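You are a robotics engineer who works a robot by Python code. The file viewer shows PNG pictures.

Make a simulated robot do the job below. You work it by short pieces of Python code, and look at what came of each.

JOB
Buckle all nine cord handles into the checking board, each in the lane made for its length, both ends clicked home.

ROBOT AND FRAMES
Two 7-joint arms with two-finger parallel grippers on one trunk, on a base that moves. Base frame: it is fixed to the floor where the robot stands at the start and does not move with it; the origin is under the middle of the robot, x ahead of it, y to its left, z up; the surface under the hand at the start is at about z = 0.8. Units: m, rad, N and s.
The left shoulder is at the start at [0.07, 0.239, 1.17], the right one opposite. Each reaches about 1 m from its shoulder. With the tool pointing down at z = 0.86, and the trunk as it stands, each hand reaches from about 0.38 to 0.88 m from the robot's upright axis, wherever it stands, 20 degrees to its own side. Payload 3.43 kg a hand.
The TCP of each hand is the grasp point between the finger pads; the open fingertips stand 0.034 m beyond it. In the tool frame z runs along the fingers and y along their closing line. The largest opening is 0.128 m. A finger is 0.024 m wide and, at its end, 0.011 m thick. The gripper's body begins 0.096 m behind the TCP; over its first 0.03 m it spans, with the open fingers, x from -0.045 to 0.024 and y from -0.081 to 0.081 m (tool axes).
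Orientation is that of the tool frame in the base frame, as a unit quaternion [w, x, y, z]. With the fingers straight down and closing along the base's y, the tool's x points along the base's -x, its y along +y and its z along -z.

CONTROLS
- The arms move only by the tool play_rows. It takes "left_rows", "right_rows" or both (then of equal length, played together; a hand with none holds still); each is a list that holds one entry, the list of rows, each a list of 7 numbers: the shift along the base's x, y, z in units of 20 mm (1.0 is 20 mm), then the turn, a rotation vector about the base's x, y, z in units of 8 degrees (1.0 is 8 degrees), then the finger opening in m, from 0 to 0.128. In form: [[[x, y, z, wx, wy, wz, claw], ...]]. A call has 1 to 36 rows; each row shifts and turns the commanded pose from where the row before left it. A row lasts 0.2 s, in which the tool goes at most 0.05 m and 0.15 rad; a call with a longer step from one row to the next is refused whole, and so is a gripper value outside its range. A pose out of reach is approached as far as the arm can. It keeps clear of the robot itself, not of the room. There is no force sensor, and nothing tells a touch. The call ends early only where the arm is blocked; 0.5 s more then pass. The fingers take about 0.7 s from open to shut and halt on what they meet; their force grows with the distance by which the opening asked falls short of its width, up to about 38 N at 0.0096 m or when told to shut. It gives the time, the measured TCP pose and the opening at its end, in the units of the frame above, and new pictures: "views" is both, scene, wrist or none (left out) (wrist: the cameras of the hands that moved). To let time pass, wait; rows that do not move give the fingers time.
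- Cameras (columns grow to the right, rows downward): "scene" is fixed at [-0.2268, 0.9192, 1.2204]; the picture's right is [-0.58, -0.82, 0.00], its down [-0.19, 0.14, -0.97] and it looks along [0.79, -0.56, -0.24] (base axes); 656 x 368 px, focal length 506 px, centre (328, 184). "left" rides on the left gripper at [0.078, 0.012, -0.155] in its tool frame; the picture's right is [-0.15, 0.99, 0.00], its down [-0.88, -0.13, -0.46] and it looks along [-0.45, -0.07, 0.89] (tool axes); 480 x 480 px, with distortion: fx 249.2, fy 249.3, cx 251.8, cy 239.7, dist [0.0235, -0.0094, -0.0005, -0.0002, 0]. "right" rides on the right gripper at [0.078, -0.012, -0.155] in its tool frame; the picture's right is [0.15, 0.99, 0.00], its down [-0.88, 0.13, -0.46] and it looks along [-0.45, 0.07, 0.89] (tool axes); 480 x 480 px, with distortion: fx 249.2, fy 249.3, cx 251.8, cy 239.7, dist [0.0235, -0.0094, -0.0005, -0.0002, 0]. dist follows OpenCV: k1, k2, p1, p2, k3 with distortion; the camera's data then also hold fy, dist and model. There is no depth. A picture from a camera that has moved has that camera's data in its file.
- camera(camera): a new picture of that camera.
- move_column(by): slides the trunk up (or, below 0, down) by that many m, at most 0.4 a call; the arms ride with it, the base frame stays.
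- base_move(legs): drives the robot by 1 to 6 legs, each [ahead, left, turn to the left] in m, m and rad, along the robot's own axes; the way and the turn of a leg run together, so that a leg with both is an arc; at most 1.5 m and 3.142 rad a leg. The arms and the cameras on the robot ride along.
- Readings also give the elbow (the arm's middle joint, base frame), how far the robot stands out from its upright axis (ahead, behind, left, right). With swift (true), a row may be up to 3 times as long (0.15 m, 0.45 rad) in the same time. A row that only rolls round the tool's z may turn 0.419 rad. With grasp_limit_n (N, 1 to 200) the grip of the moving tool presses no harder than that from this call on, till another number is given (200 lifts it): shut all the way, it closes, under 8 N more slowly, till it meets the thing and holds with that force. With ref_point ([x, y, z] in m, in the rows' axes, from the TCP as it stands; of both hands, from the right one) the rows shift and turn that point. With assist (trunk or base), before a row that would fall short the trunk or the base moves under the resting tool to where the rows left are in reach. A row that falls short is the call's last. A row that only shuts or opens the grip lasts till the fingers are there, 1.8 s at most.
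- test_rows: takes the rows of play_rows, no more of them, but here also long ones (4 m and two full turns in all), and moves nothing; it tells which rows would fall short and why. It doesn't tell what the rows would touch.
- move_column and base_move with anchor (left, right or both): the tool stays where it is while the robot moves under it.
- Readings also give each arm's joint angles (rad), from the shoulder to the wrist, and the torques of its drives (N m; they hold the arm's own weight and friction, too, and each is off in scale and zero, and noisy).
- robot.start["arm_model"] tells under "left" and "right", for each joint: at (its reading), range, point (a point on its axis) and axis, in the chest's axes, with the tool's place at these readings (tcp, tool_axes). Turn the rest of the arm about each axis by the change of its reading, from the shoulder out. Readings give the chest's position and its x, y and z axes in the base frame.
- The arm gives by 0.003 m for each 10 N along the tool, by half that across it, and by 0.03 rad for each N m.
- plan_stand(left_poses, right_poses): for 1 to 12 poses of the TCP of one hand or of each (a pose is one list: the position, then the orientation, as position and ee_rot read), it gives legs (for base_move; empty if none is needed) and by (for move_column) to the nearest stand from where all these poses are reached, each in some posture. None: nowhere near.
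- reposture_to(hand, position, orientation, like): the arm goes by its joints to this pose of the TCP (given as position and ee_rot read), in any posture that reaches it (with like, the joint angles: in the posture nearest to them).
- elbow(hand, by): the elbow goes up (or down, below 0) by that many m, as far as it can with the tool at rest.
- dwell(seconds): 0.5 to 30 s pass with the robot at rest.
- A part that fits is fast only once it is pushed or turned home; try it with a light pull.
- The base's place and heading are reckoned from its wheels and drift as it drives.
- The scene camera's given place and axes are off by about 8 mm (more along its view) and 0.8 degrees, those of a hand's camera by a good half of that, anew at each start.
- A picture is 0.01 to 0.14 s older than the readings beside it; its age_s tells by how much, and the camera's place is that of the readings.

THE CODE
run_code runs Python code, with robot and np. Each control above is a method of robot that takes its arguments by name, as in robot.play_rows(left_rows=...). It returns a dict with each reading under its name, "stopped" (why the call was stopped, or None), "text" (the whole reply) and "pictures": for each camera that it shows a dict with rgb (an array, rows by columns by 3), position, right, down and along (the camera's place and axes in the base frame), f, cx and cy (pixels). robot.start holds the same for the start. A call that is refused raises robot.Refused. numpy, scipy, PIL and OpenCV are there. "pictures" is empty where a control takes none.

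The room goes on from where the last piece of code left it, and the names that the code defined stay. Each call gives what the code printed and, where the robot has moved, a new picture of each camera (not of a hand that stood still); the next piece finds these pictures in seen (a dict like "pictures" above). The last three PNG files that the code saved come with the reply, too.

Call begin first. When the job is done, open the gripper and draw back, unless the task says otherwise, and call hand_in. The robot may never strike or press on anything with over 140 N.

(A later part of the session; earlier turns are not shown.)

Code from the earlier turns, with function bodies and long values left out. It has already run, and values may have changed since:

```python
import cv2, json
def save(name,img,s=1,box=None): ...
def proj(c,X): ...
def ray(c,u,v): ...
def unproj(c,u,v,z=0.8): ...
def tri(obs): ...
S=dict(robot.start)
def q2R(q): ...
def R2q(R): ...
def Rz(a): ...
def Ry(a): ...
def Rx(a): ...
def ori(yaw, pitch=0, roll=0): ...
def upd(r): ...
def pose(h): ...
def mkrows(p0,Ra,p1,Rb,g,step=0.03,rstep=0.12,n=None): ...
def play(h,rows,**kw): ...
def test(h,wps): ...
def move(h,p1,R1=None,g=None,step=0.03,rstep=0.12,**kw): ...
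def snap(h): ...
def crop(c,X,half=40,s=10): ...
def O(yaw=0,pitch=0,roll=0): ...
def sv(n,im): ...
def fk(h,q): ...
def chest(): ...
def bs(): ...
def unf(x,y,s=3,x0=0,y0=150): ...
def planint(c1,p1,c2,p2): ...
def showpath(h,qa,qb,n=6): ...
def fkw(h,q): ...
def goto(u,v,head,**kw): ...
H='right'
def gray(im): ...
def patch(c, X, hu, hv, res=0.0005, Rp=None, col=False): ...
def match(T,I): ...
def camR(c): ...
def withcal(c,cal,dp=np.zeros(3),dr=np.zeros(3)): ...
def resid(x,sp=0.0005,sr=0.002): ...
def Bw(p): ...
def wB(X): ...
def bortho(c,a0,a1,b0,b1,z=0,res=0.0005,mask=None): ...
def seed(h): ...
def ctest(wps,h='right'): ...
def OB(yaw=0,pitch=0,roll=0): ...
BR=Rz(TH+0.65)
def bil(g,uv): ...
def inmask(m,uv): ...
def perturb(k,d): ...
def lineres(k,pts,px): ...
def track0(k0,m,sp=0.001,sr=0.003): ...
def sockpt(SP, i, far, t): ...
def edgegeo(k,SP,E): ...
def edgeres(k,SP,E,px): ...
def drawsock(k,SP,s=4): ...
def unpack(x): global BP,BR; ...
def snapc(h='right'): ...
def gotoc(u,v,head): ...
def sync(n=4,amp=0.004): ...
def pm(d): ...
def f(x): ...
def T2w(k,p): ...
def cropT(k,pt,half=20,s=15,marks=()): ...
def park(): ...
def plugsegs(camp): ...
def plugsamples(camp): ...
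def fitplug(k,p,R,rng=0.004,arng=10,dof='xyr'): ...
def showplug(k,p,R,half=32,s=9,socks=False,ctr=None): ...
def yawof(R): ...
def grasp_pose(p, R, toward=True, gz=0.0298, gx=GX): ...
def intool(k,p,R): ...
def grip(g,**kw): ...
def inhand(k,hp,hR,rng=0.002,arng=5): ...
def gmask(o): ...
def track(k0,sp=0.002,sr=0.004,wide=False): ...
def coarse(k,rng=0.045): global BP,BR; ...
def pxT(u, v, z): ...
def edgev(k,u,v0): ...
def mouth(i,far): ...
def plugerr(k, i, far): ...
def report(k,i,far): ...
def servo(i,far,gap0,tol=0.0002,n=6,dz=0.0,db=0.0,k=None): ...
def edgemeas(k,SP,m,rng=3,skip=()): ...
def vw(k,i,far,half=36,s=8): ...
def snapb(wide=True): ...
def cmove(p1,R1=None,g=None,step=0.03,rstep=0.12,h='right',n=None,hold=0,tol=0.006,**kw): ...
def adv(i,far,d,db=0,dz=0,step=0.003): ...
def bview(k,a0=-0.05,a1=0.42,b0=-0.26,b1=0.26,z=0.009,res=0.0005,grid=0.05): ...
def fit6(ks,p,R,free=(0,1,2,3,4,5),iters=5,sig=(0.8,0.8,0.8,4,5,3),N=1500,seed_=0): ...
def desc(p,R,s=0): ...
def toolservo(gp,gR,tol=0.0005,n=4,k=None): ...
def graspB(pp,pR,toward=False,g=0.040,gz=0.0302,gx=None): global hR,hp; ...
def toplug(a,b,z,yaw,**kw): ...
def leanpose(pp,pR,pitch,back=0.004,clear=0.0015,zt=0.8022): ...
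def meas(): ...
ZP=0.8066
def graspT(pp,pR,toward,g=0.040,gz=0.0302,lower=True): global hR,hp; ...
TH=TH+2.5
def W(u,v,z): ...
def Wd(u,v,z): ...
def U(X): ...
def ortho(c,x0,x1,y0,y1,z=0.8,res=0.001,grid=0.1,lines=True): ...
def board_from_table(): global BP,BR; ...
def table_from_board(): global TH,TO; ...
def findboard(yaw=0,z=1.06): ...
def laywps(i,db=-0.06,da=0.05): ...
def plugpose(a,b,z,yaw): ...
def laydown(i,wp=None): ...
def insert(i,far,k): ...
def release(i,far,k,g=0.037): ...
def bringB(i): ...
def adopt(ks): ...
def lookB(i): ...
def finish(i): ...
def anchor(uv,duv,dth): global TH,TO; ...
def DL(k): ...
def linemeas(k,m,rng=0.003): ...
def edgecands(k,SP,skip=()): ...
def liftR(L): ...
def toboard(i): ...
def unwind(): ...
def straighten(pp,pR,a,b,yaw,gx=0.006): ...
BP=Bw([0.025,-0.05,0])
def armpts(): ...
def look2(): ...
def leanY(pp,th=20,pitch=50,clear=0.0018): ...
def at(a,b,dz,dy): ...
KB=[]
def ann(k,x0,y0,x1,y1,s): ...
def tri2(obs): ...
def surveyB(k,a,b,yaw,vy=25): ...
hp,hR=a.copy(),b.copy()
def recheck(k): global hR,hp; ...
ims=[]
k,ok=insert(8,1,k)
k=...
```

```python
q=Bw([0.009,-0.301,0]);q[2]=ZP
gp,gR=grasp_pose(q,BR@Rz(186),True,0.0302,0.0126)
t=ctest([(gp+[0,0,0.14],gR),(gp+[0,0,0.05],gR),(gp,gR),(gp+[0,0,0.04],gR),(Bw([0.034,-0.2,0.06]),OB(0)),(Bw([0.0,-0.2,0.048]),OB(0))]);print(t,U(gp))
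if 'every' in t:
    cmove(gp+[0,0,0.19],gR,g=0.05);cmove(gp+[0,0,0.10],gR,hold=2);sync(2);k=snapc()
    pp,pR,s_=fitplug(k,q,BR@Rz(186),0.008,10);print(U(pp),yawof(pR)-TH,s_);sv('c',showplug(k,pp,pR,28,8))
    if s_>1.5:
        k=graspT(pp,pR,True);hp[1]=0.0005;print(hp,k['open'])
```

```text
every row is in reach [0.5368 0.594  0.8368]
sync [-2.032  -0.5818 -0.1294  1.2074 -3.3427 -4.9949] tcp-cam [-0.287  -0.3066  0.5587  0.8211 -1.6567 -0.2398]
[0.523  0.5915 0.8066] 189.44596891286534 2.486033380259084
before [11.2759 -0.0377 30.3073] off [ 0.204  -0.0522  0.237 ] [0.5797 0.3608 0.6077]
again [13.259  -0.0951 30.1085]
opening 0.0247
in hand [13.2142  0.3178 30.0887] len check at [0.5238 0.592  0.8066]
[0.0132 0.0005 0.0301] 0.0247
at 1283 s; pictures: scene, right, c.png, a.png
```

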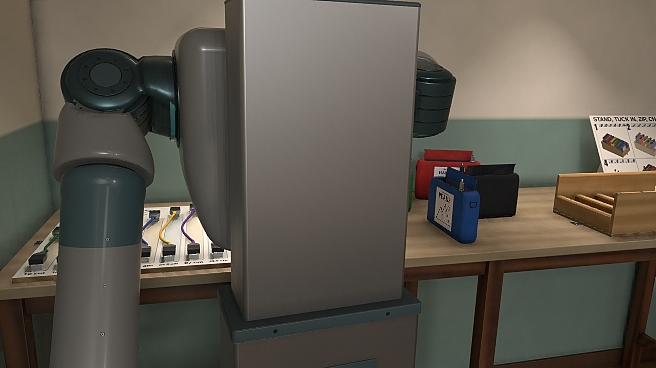

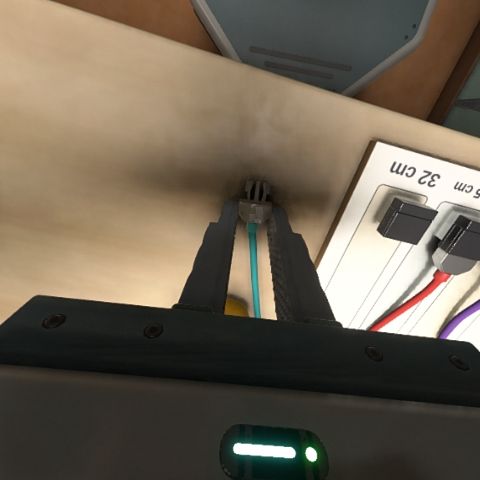

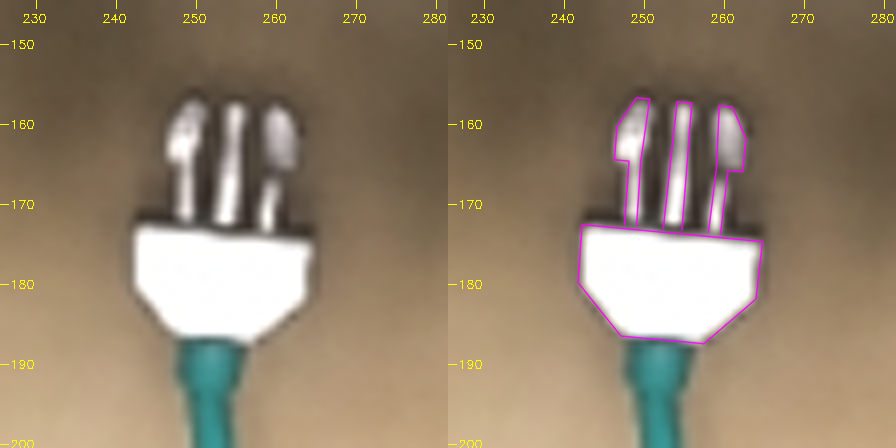

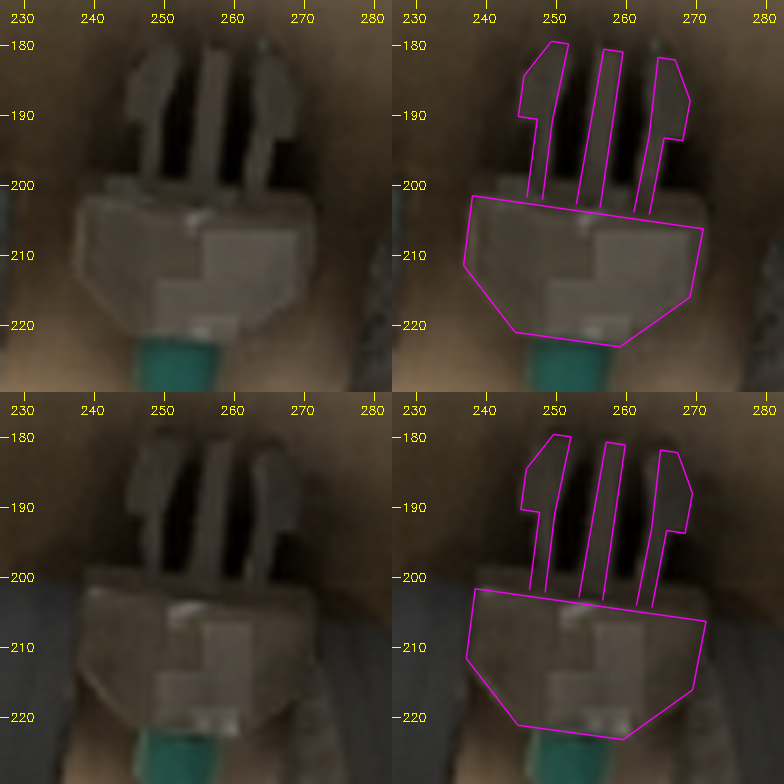

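```python
k=snapb();print(k['info']);p=wB(T2w(k,hp));yw=yawof(BR.T@k['tR']@hR)%360;print(p,yw)
toplug(p[0]+0.006,p[1]+0.004,0.012,yw-2,step=0.005)
toplug(0.023,-0.27,0.028,175,step=0.006)
toplug(0.025,-0.2,0.032,176,step=0.006,hold=2);k=snapb();print(k['info']);adopt([k]);i1=k['rgb']
toplug(0.023,-0.2,0.018,180,step=0.005,hold=2)
k=servo(8,0,0.020,n=4,tol=0.0003);print(S['right_joint angles'])
if recheck(k):k=servo(8,0,0.020,n=5,tol=0.0003)
sv('a',vw(k,8,0))
```

```text
lag [0.3 0.5 0.3] [3.2 1.1 8.9] | 44/19 med 0.10/0.07 sd [0.32 0.32 0.75]
[ 0.0085 -0.3005 -0.0064] 186.72107115086416
lag [-1.9  1.8 -0.6] [-1.4 -1.4  4.8] | 114/34 med 0.09/0.13 sd [0.18 0.07 0.29]
board [0.5148 0.8918 0.8137] 0.35123316682188843
gap 22.28 tip db -0.47 dz 0.46  rot [-0.13 -0.02 -0.14] | lag [-0.7 -0.3  0.4] [-2.2 -0.3 -2.4] | 93/29 med 0.08/0.10 sd [0.17 0.07 0.29]
gap 20.01 tip db 0.71 dz -0.44  rot [-0.12 -0.05 -0.11] | lag [-0.7  0.4 -0. ] [-4.2 -1.2 -4.4] | 91/28 med 0.08/0.12 sd [0.18 0.07 0.29]
gap 19.66 tip db -0.77 dz -0.11  rot [-0.09  0.01 -0.13] | lag [-1.1 -0.4 -0.1] [-3.8 -0.2 -4.6] | 91/28 med 0.07/0.13 sd [0.17 0.07 0.28]
gap 19.90 tip db -0.82 dz -0.03  rot [-0.1  -0.03 -0.16] | lag [-1.1 -1.1 -0.1] [-4.  -0.7 -5.1] | 90/28 med 0.08/0.09 sd [0.17 0.07 0.29]
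[1.813, 0.145, -2.047, 2.185, -1.623, 1.077, -1.049]
in hand now [13.2842  0.7    30.0887] [13.2142  0.5    30.0887] [-0.    0.   -1.18]
at 1292 s; pictures: scene, right, a.png
```

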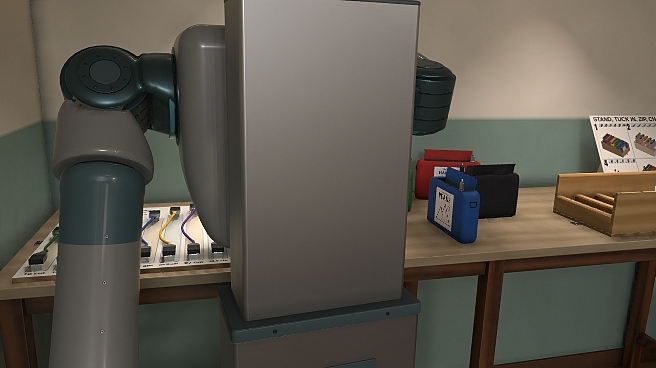

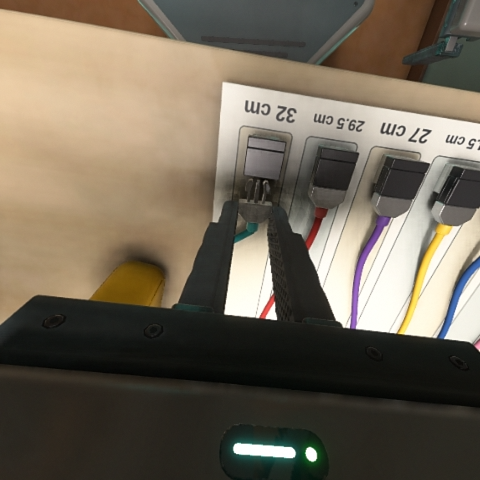

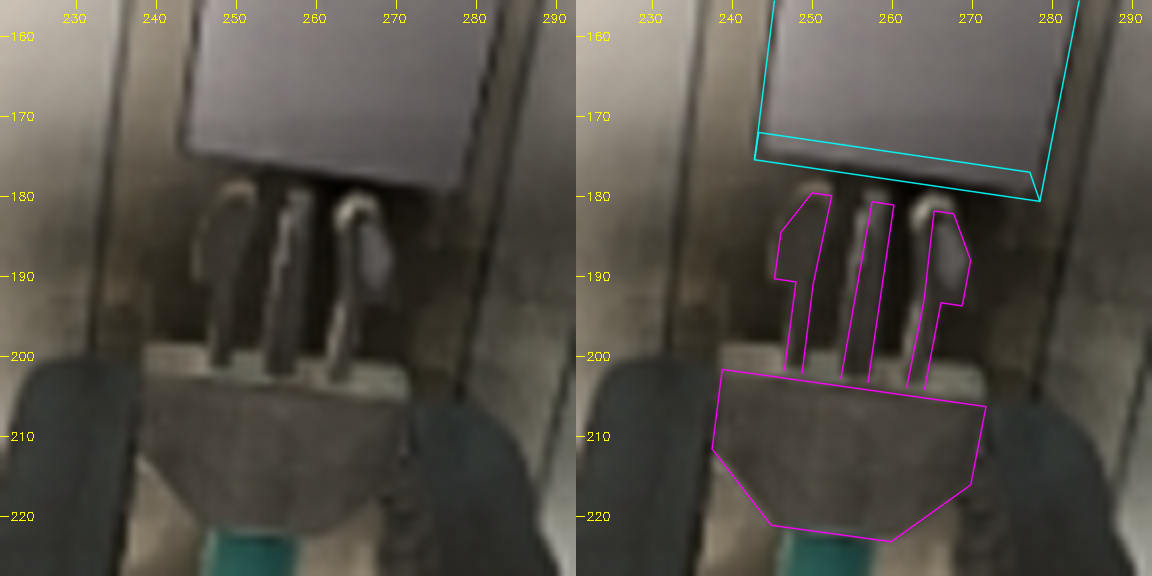

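```python
a,b,im=inhand(k,hp,hR);hp,hR=a.copy(),b.copy()
k=servo(8,0,0.020,n=5,tol=0.0003);sv('c',vw(k,8,0))
k,ok=insert(8,0,k)
if ok:
    release(8,0,k);cmove(Bw([0.04,-0.18,0.2]),OB(0));finish(8)
```

```text
gap 19.83 tip db -0.97 dz -0.04  rot [-0.1  -0.02  1.03] | lag [-1.1 -1.1 -0.2] [-4.  -0.6 -5.1] | 90/28 med 0.08/0.09 sd [0.17 0.07 0.29]
gap 20.54 tip db -0.14 dz 0.29  rot [ 0.22 -0.04  0.01] | lag [-0.6 -1.3  0.2] [-0.1 -1.2 -4.8] | 94/29 med 0.09/0.09 sd [0.16 0.07 0.28]
gap 15.83 tip db 0.49 dz 0.17  rot [ 0.13 -0.01  0.14] | lag [-0.3 -0.6  0. ] [-1.7 -0.8 -2.6] | 86/29 med 0.08/0.16 sd [0.2  0.09 0.34]
   torq [25.07, 0.23, 9.37, -1.16, -0.06, -0.05, 0.01] 0.0247
gap 11.35 tip db 0.33 dz 0.58  rot [ 0.15 -0.23  0.02] | lag [ 0.1 -0.8  0.5] [-1.4 -4.6 -4.8] | 86/27 med 0.09/0.11 sd [0.18 0.09 0.33]
   torq [23.47, -0.44, 8.86, 0.99, 0.48, -0.35, 0.08] 0.0247
gap 5.53 tip db 0.27 dz 1.06  rot [-0.02 -0.27  0.14] | lag [ 1.3 -0.7  1.1] [-4.4 -5.3 -2.6] | 77/24 med 0.09/0.11 sd [0.28 0.14 0.49]
   torq [22.24, -1.29, 8.73, 0.96, 0.8, -1.12, 0.03] 0.0247
gap 3.74 tip db 0.48 dz 0.85  rot [ 0.06 -0.84 -0.  ] | lag [ 4.2 -0.6  1.1] [ -3.  -15.2  -5.1] | 77/28 med 0.09/0.09 sd [0.2  0.13 0.48]
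   torq [20.42, -3.66, 8.72, 3.85, 1.91, -1.88, 0.12] 0.0247
gap -0.35 tip db 0.73 dz 0.77  rot [-0.04 -1.06  0.  ] | lag [ 4.  -0.3  1.2] [ -4.7 -19.   -5. ] | 76/29 med 0.08/0.09 sd [0.19 0.13 0.46]
   torq [19.84, -4.14, 9.96, 4.77, 2.16, -2.34, 0.06] 0.0247
gap -1.74 tip db 0.76 dz 0.59  rot [-0.01 -1.2  -0.06] | lag [ 5.5 -0.3  1.1] [ -4.2 -21.5  -6.1] | 72/30 med 0.07/0.10 sd [0.18 0.12 0.44]
   torq [18.47, -4.6, 10.11, 5.55, 2.6, -2.89, 0.04] 0.0247
gap -1.97 tip db 0.74 dz 0.49  rot [ 0.04 -1.6  -0.12] | lag [ 7.1 -0.4  1.2] [ -3.3 -28.4  -7.2] | 73/30 med 0.08/0.12 sd [0.23 0.14 0.5 ]
   torq [16.62, -5.65, 9.89, 8.2, 3.75, -3.32, 0.09] 0.0247
gap -1.53 tip db 0.57 dz 0.95  rot [0.07 0.29 0.11] | lag [-4.6 -0.5  0.6] [-2.8  4.4 -3.2] | 73/30 med 0.08/0.10 sd [0.2  0.12 0.42]
   torq [25.59, 1.87, 8.11, -3.54, -1.01, 0.64, 0.02] 0.0247
pull test True gap change 0.43420260149459117 lag -4.069592848384252
board [0.5137 0.8942 0.8124] 0.47206875333580456
at 1307 s; pictures: scene, right, c.png, a.png, b.png
```

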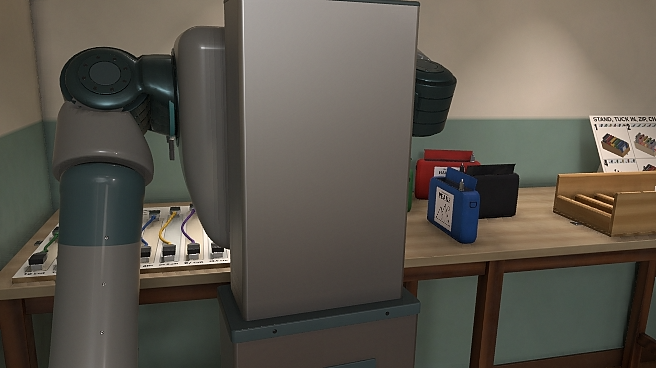

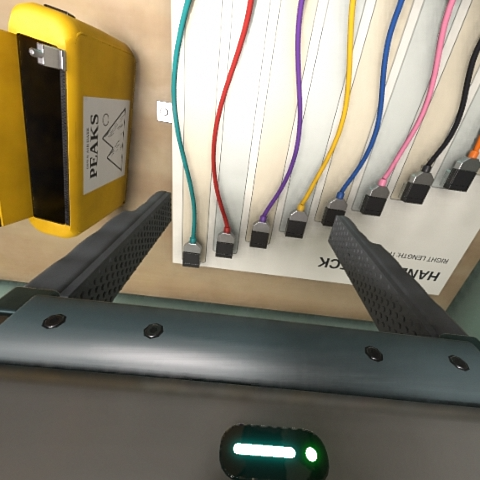

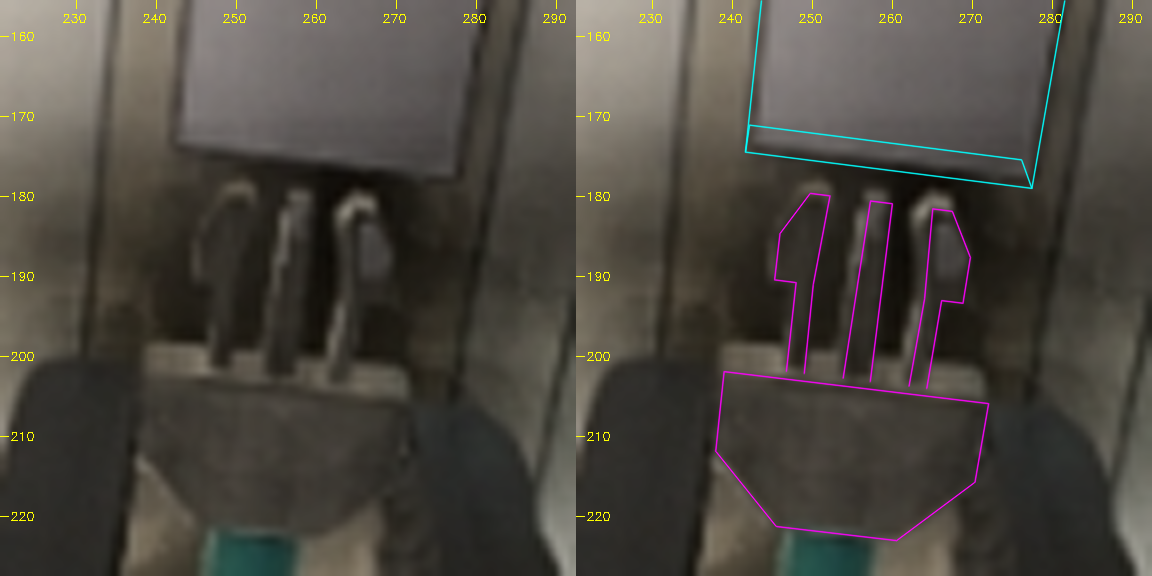

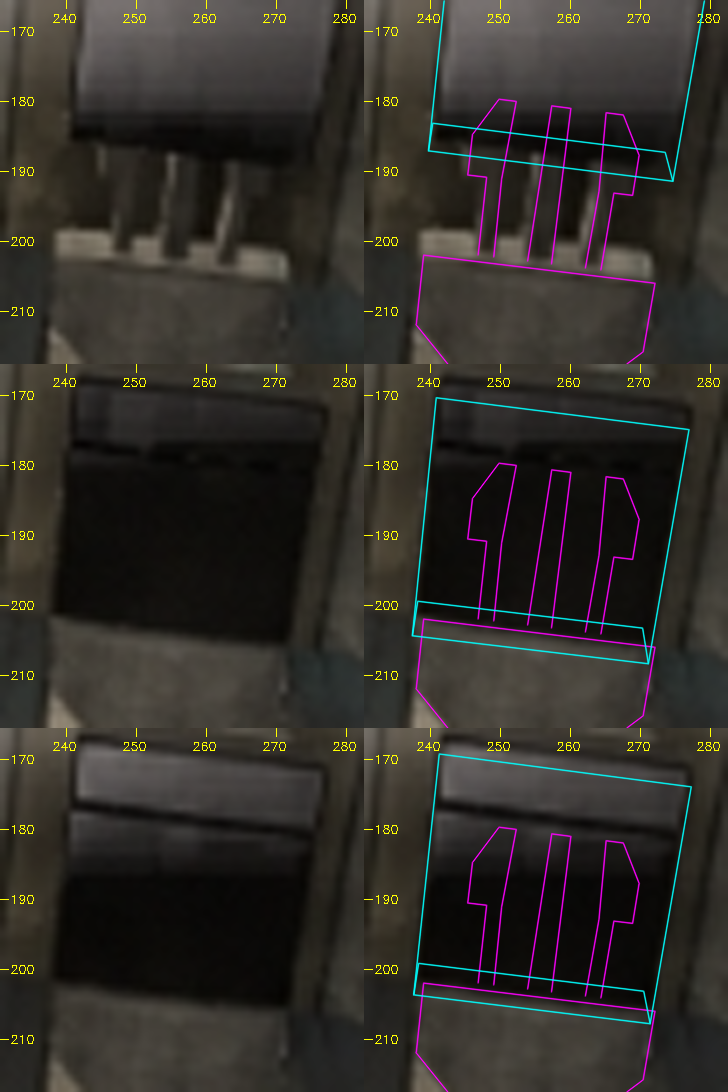

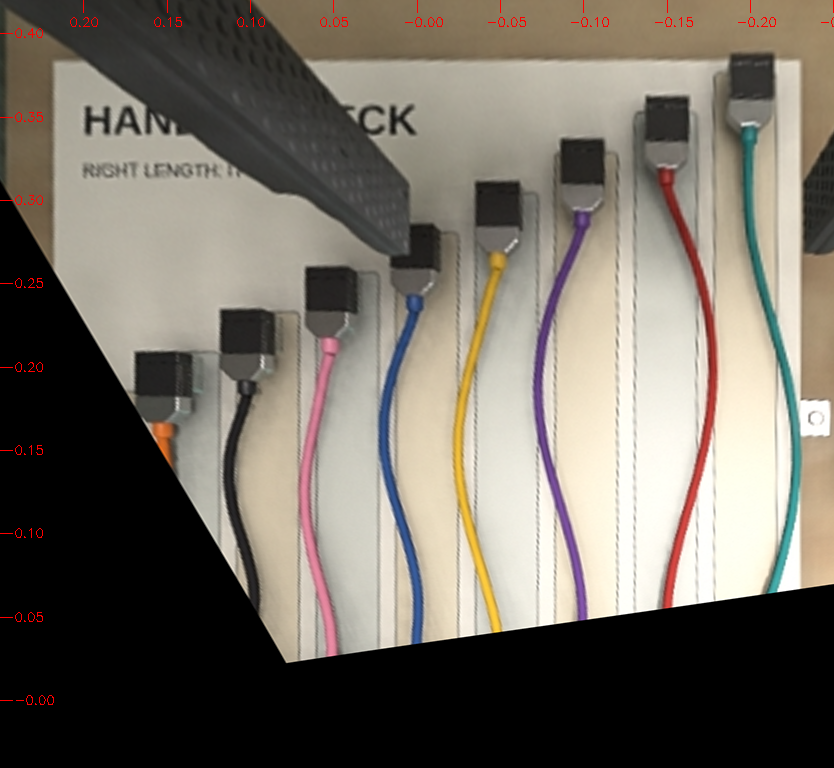

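```python
poses=[(0.40,-0.165,0.10),(0.36,-0.06,0.10),(0.29,0.03,0.10),(0.215,0.10,0.10),(0.075,0.13,0.10),(0.075,0.0,0.10),(0.075,-0.14,0.10)]
KF=[]
for q in poses:
    t=ctest([(Bw(q),OB(0))])
    if 'every' not in t:print(q,t[:90]);continue
    cmove(Bw(q),OB(0),g=0.06,hold=2);k=snapb();KF.append(k);print(q,k['info'])
def tile(i,far):
    m=mouth(i,far);best=None
    for k in KF:
        uv=proj(k,Bw([m[0],m[1],0.0226])[None])[0];c=wB(k['position'])
        if not(25<uv[0]<455 and 25<uv[1]<185):continue
        d=np.hypot(2*(c[0]-m[0]),c[1]-m[1])
        if best is None or d<best[0]:best=(d,k)
    if best is None:return np.zeros((240,160,3),np.uint8)
    k=best[1];A=m[0]+0.03-np.arange(240)*0.00025;B=m[1]+0.02-np.arange(160)*0.00025
    X=np.stack(list(np.meshgrid(A,B,indexing='ij'))+[np.full((240,160),0.0226)],-1)@BR.T+BP
    uv=proj(k,X).astype(np.float32);im=cv2.remap(k['rgb'],uv[...,0],uv[...,1],cv2.INTER_CUBIC)
    im=(255*(im/255.)**0.7).astype(np.uint8);cv2.line(im,(0,120),(14,120),(255,0,0),1);cv2.line(im,(146,120),(159,120),(255,0,0),1);return im
sv('a',np.vstack([np.hstack([tile(i,f) for i in range(9)]) for f in(1,0)]))
```

```text
(0.4, -0.165, 0.1) lag [ 1.1  0.2 -1.3] [-3.7  6.9 -1.5] | 74/47 med 0.10/0.12 sd [0.32 0.19 0.35]
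(0.36, -0.06, 0.1) lag [ 2.   1.2 -3.5] [-5.5  2.9 -2. ] | 111/54 med 0.08/0.09 sd [0.19 0.11 0.19]
(0.29, 0.03, 0.1) right hand would fall short: row 1 (row 1: joint 2 at its end (1 is at the shoulder); shor
(0.215, 0.1, 0.1) right hand would fall short: row 1 (row 1: joint 2 at its end (1 is at the shoulder); shor
(0.075, 0.13, 0.1) right hand would fall short: row 1 (row 1: joint 2 at its end (1 is at the shoulder); shor
(0.075, 0.0, 0.1) lag [ 0.4  1.1 -0.3] [-4.7 -0.9 -1.7] | 344/73 med 0.07/0.09 sd [0.07 0.05 0.03]
(0.075, -0.14, 0.1) lag [ 1.9 -0.1 -1.5] [-4.1  3.4 -1.2] | 250/41 med 0.07/0.11 sd [0.14 0.08 0.13]
at 1316 s; pictures: scene, right, a.png
```

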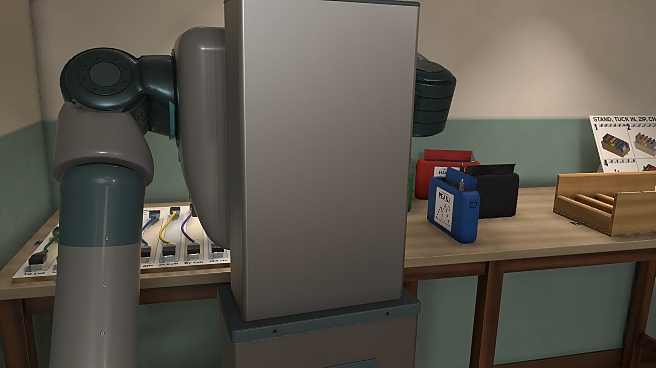

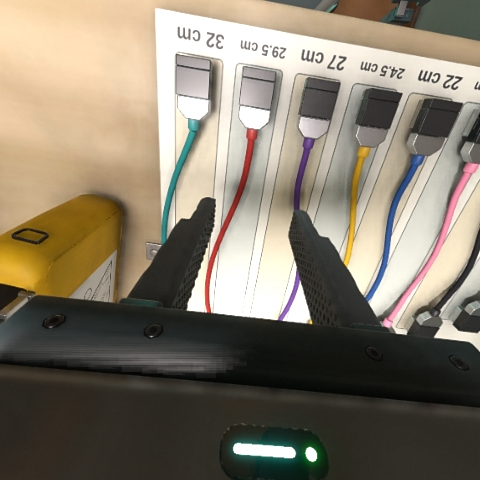

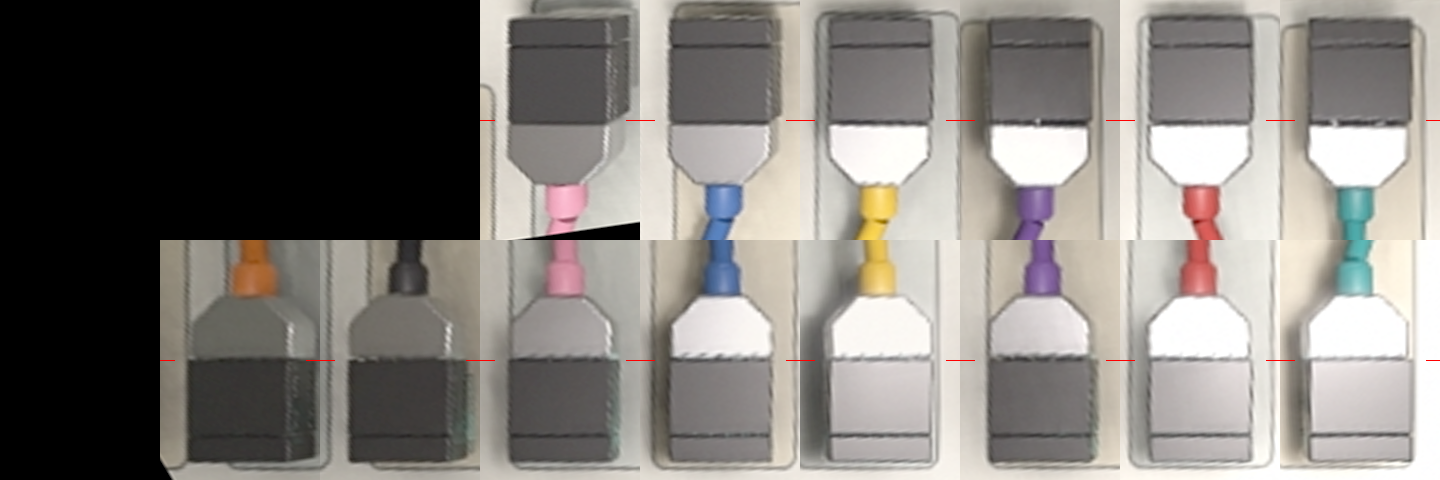

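```python
for q in [(0.075,0.02,0.16),(0.22,0.0,0.16)]:
    t=ctest([(Bw(q),OB(0))])
    if 'every' not in t:print(q,t[:90]);continue
    cmove(Bw(q),OB(0),g=0.06,hold=2);k=snapb();KF.append(k);print(q,k['info'])
sv('a',np.vstack([np.hstack([tile(i,f) for i in range(9)]) for f in(1,0)]))
cmove(Bw([0.12,-0.12,0.36]),OB(0),g=0.128,hold=2);k=snapb();sv('b',bview(k,-0.07,0.42,-0.4,0.25,z=0.016,res=0.0007,grid=0.05))
cmove(W(0.62,0.58,1.13),O(0),hold=2);k=snapc();sv('c',np.hstack([KB[0]['rgb'],k['rgb']]))
```

```text
(0.075, 0.02, 0.16) lag [ 0.1 -0.  -0.7] [-7.5  3.8 -1.2] | 354/105 med 0.08/0.10 sd [0.12 0.09 0.05]
(0.22, 0.0, 0.16) lag [ 1.7  1.8 -1.2] [-4.8  6.1 -0.7] | 399/71 med 0.08/0.10 sd [0.14 0.09 0.07]
at 1325 s; pictures: scene, right, a.png, b.png, c.png
```

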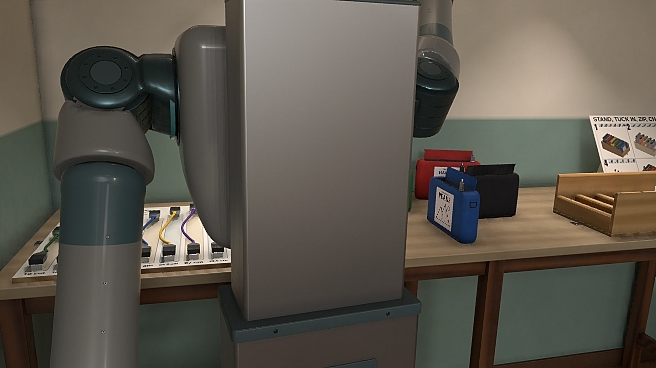

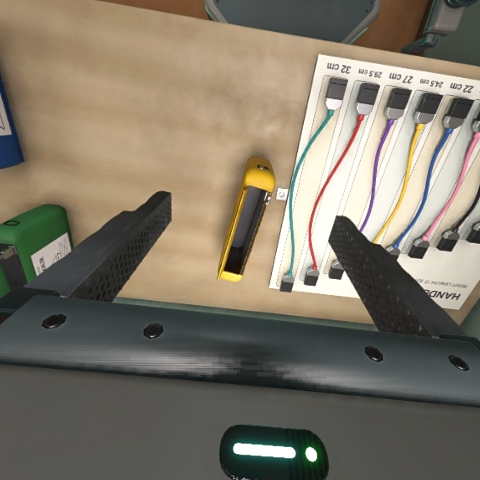

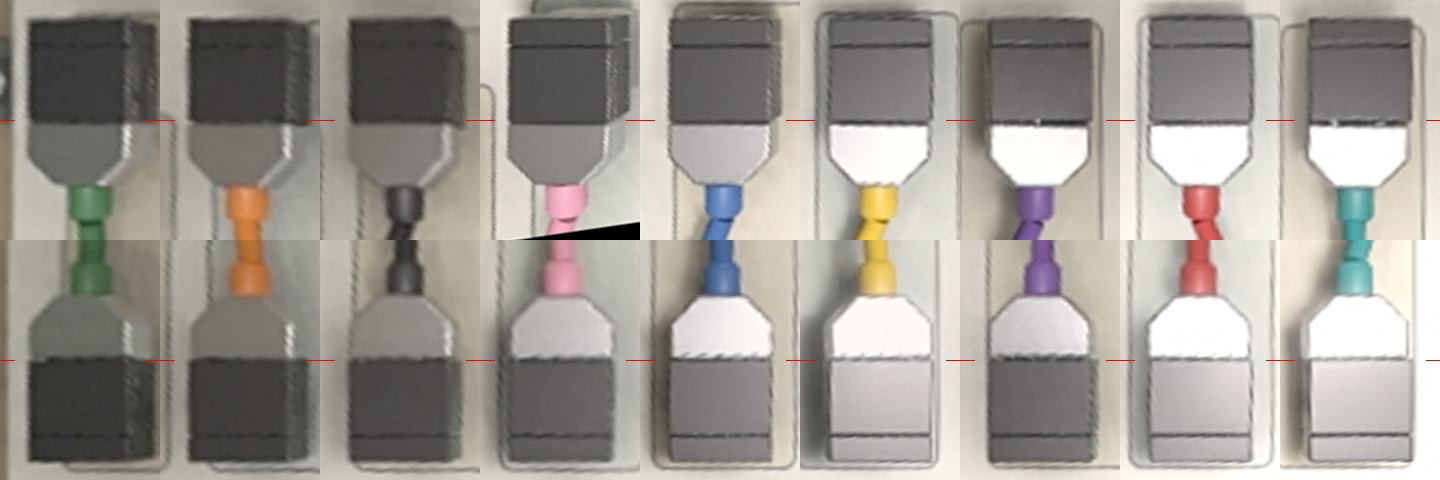

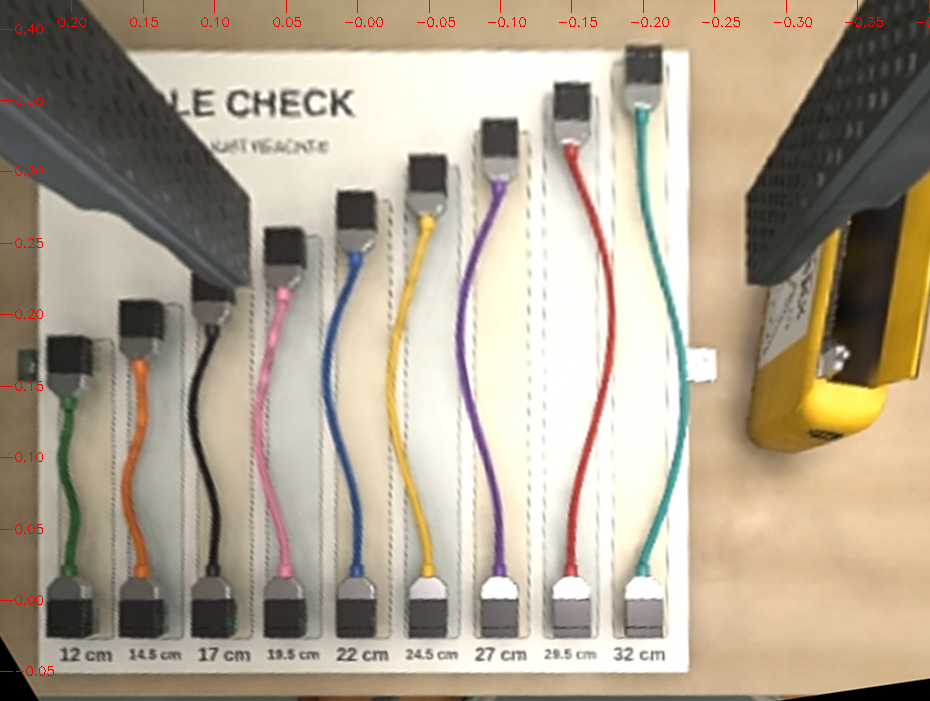

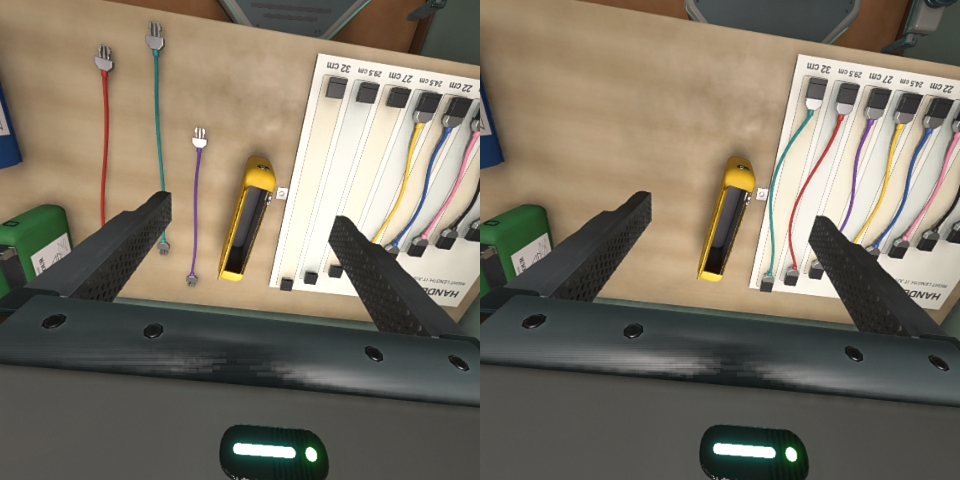

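```python
cmove(W(0.58,0.62,1.18),O(0),g=0.128,hold=1)
gotoc(0.06,0.638,6);print(U(pose(H)[0]),S['right_opening'],S['left_opening'])
```

```text
base u,v,head [0.0596 0.6393] 6.245527934187367 out [0.491, 0.299, 0.326, 0.465] elbows [-0.1335  0.8921  0.8106] [0.4901 0.284  1.4096]
[0.4908 0.6237 1.1794] 0.1279 0.1281
at 1328 s; pictures: scene, right, left
```

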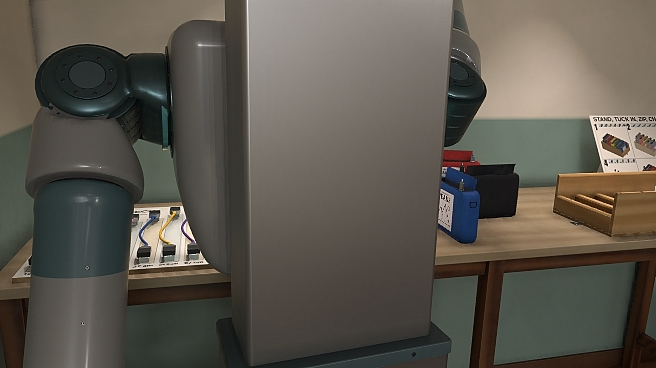

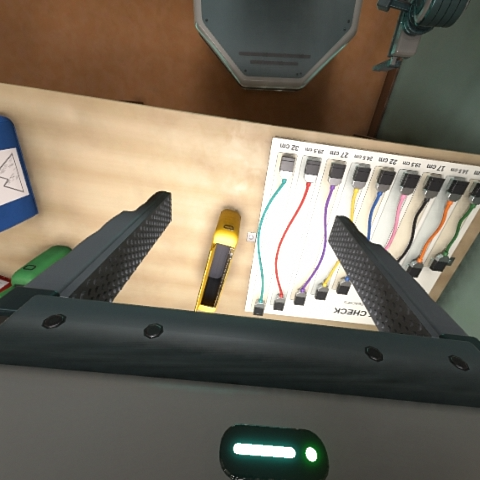

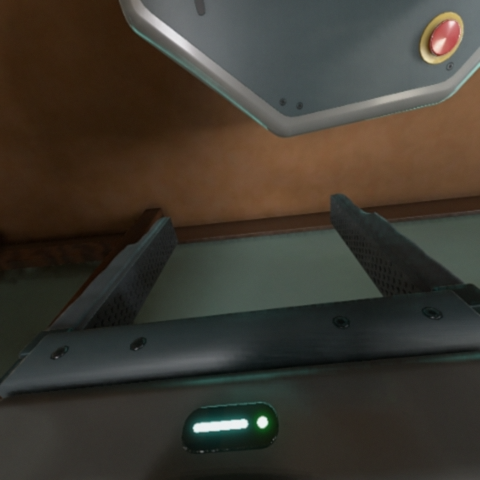

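Request:
hand_in()

```text
Handed in.
```

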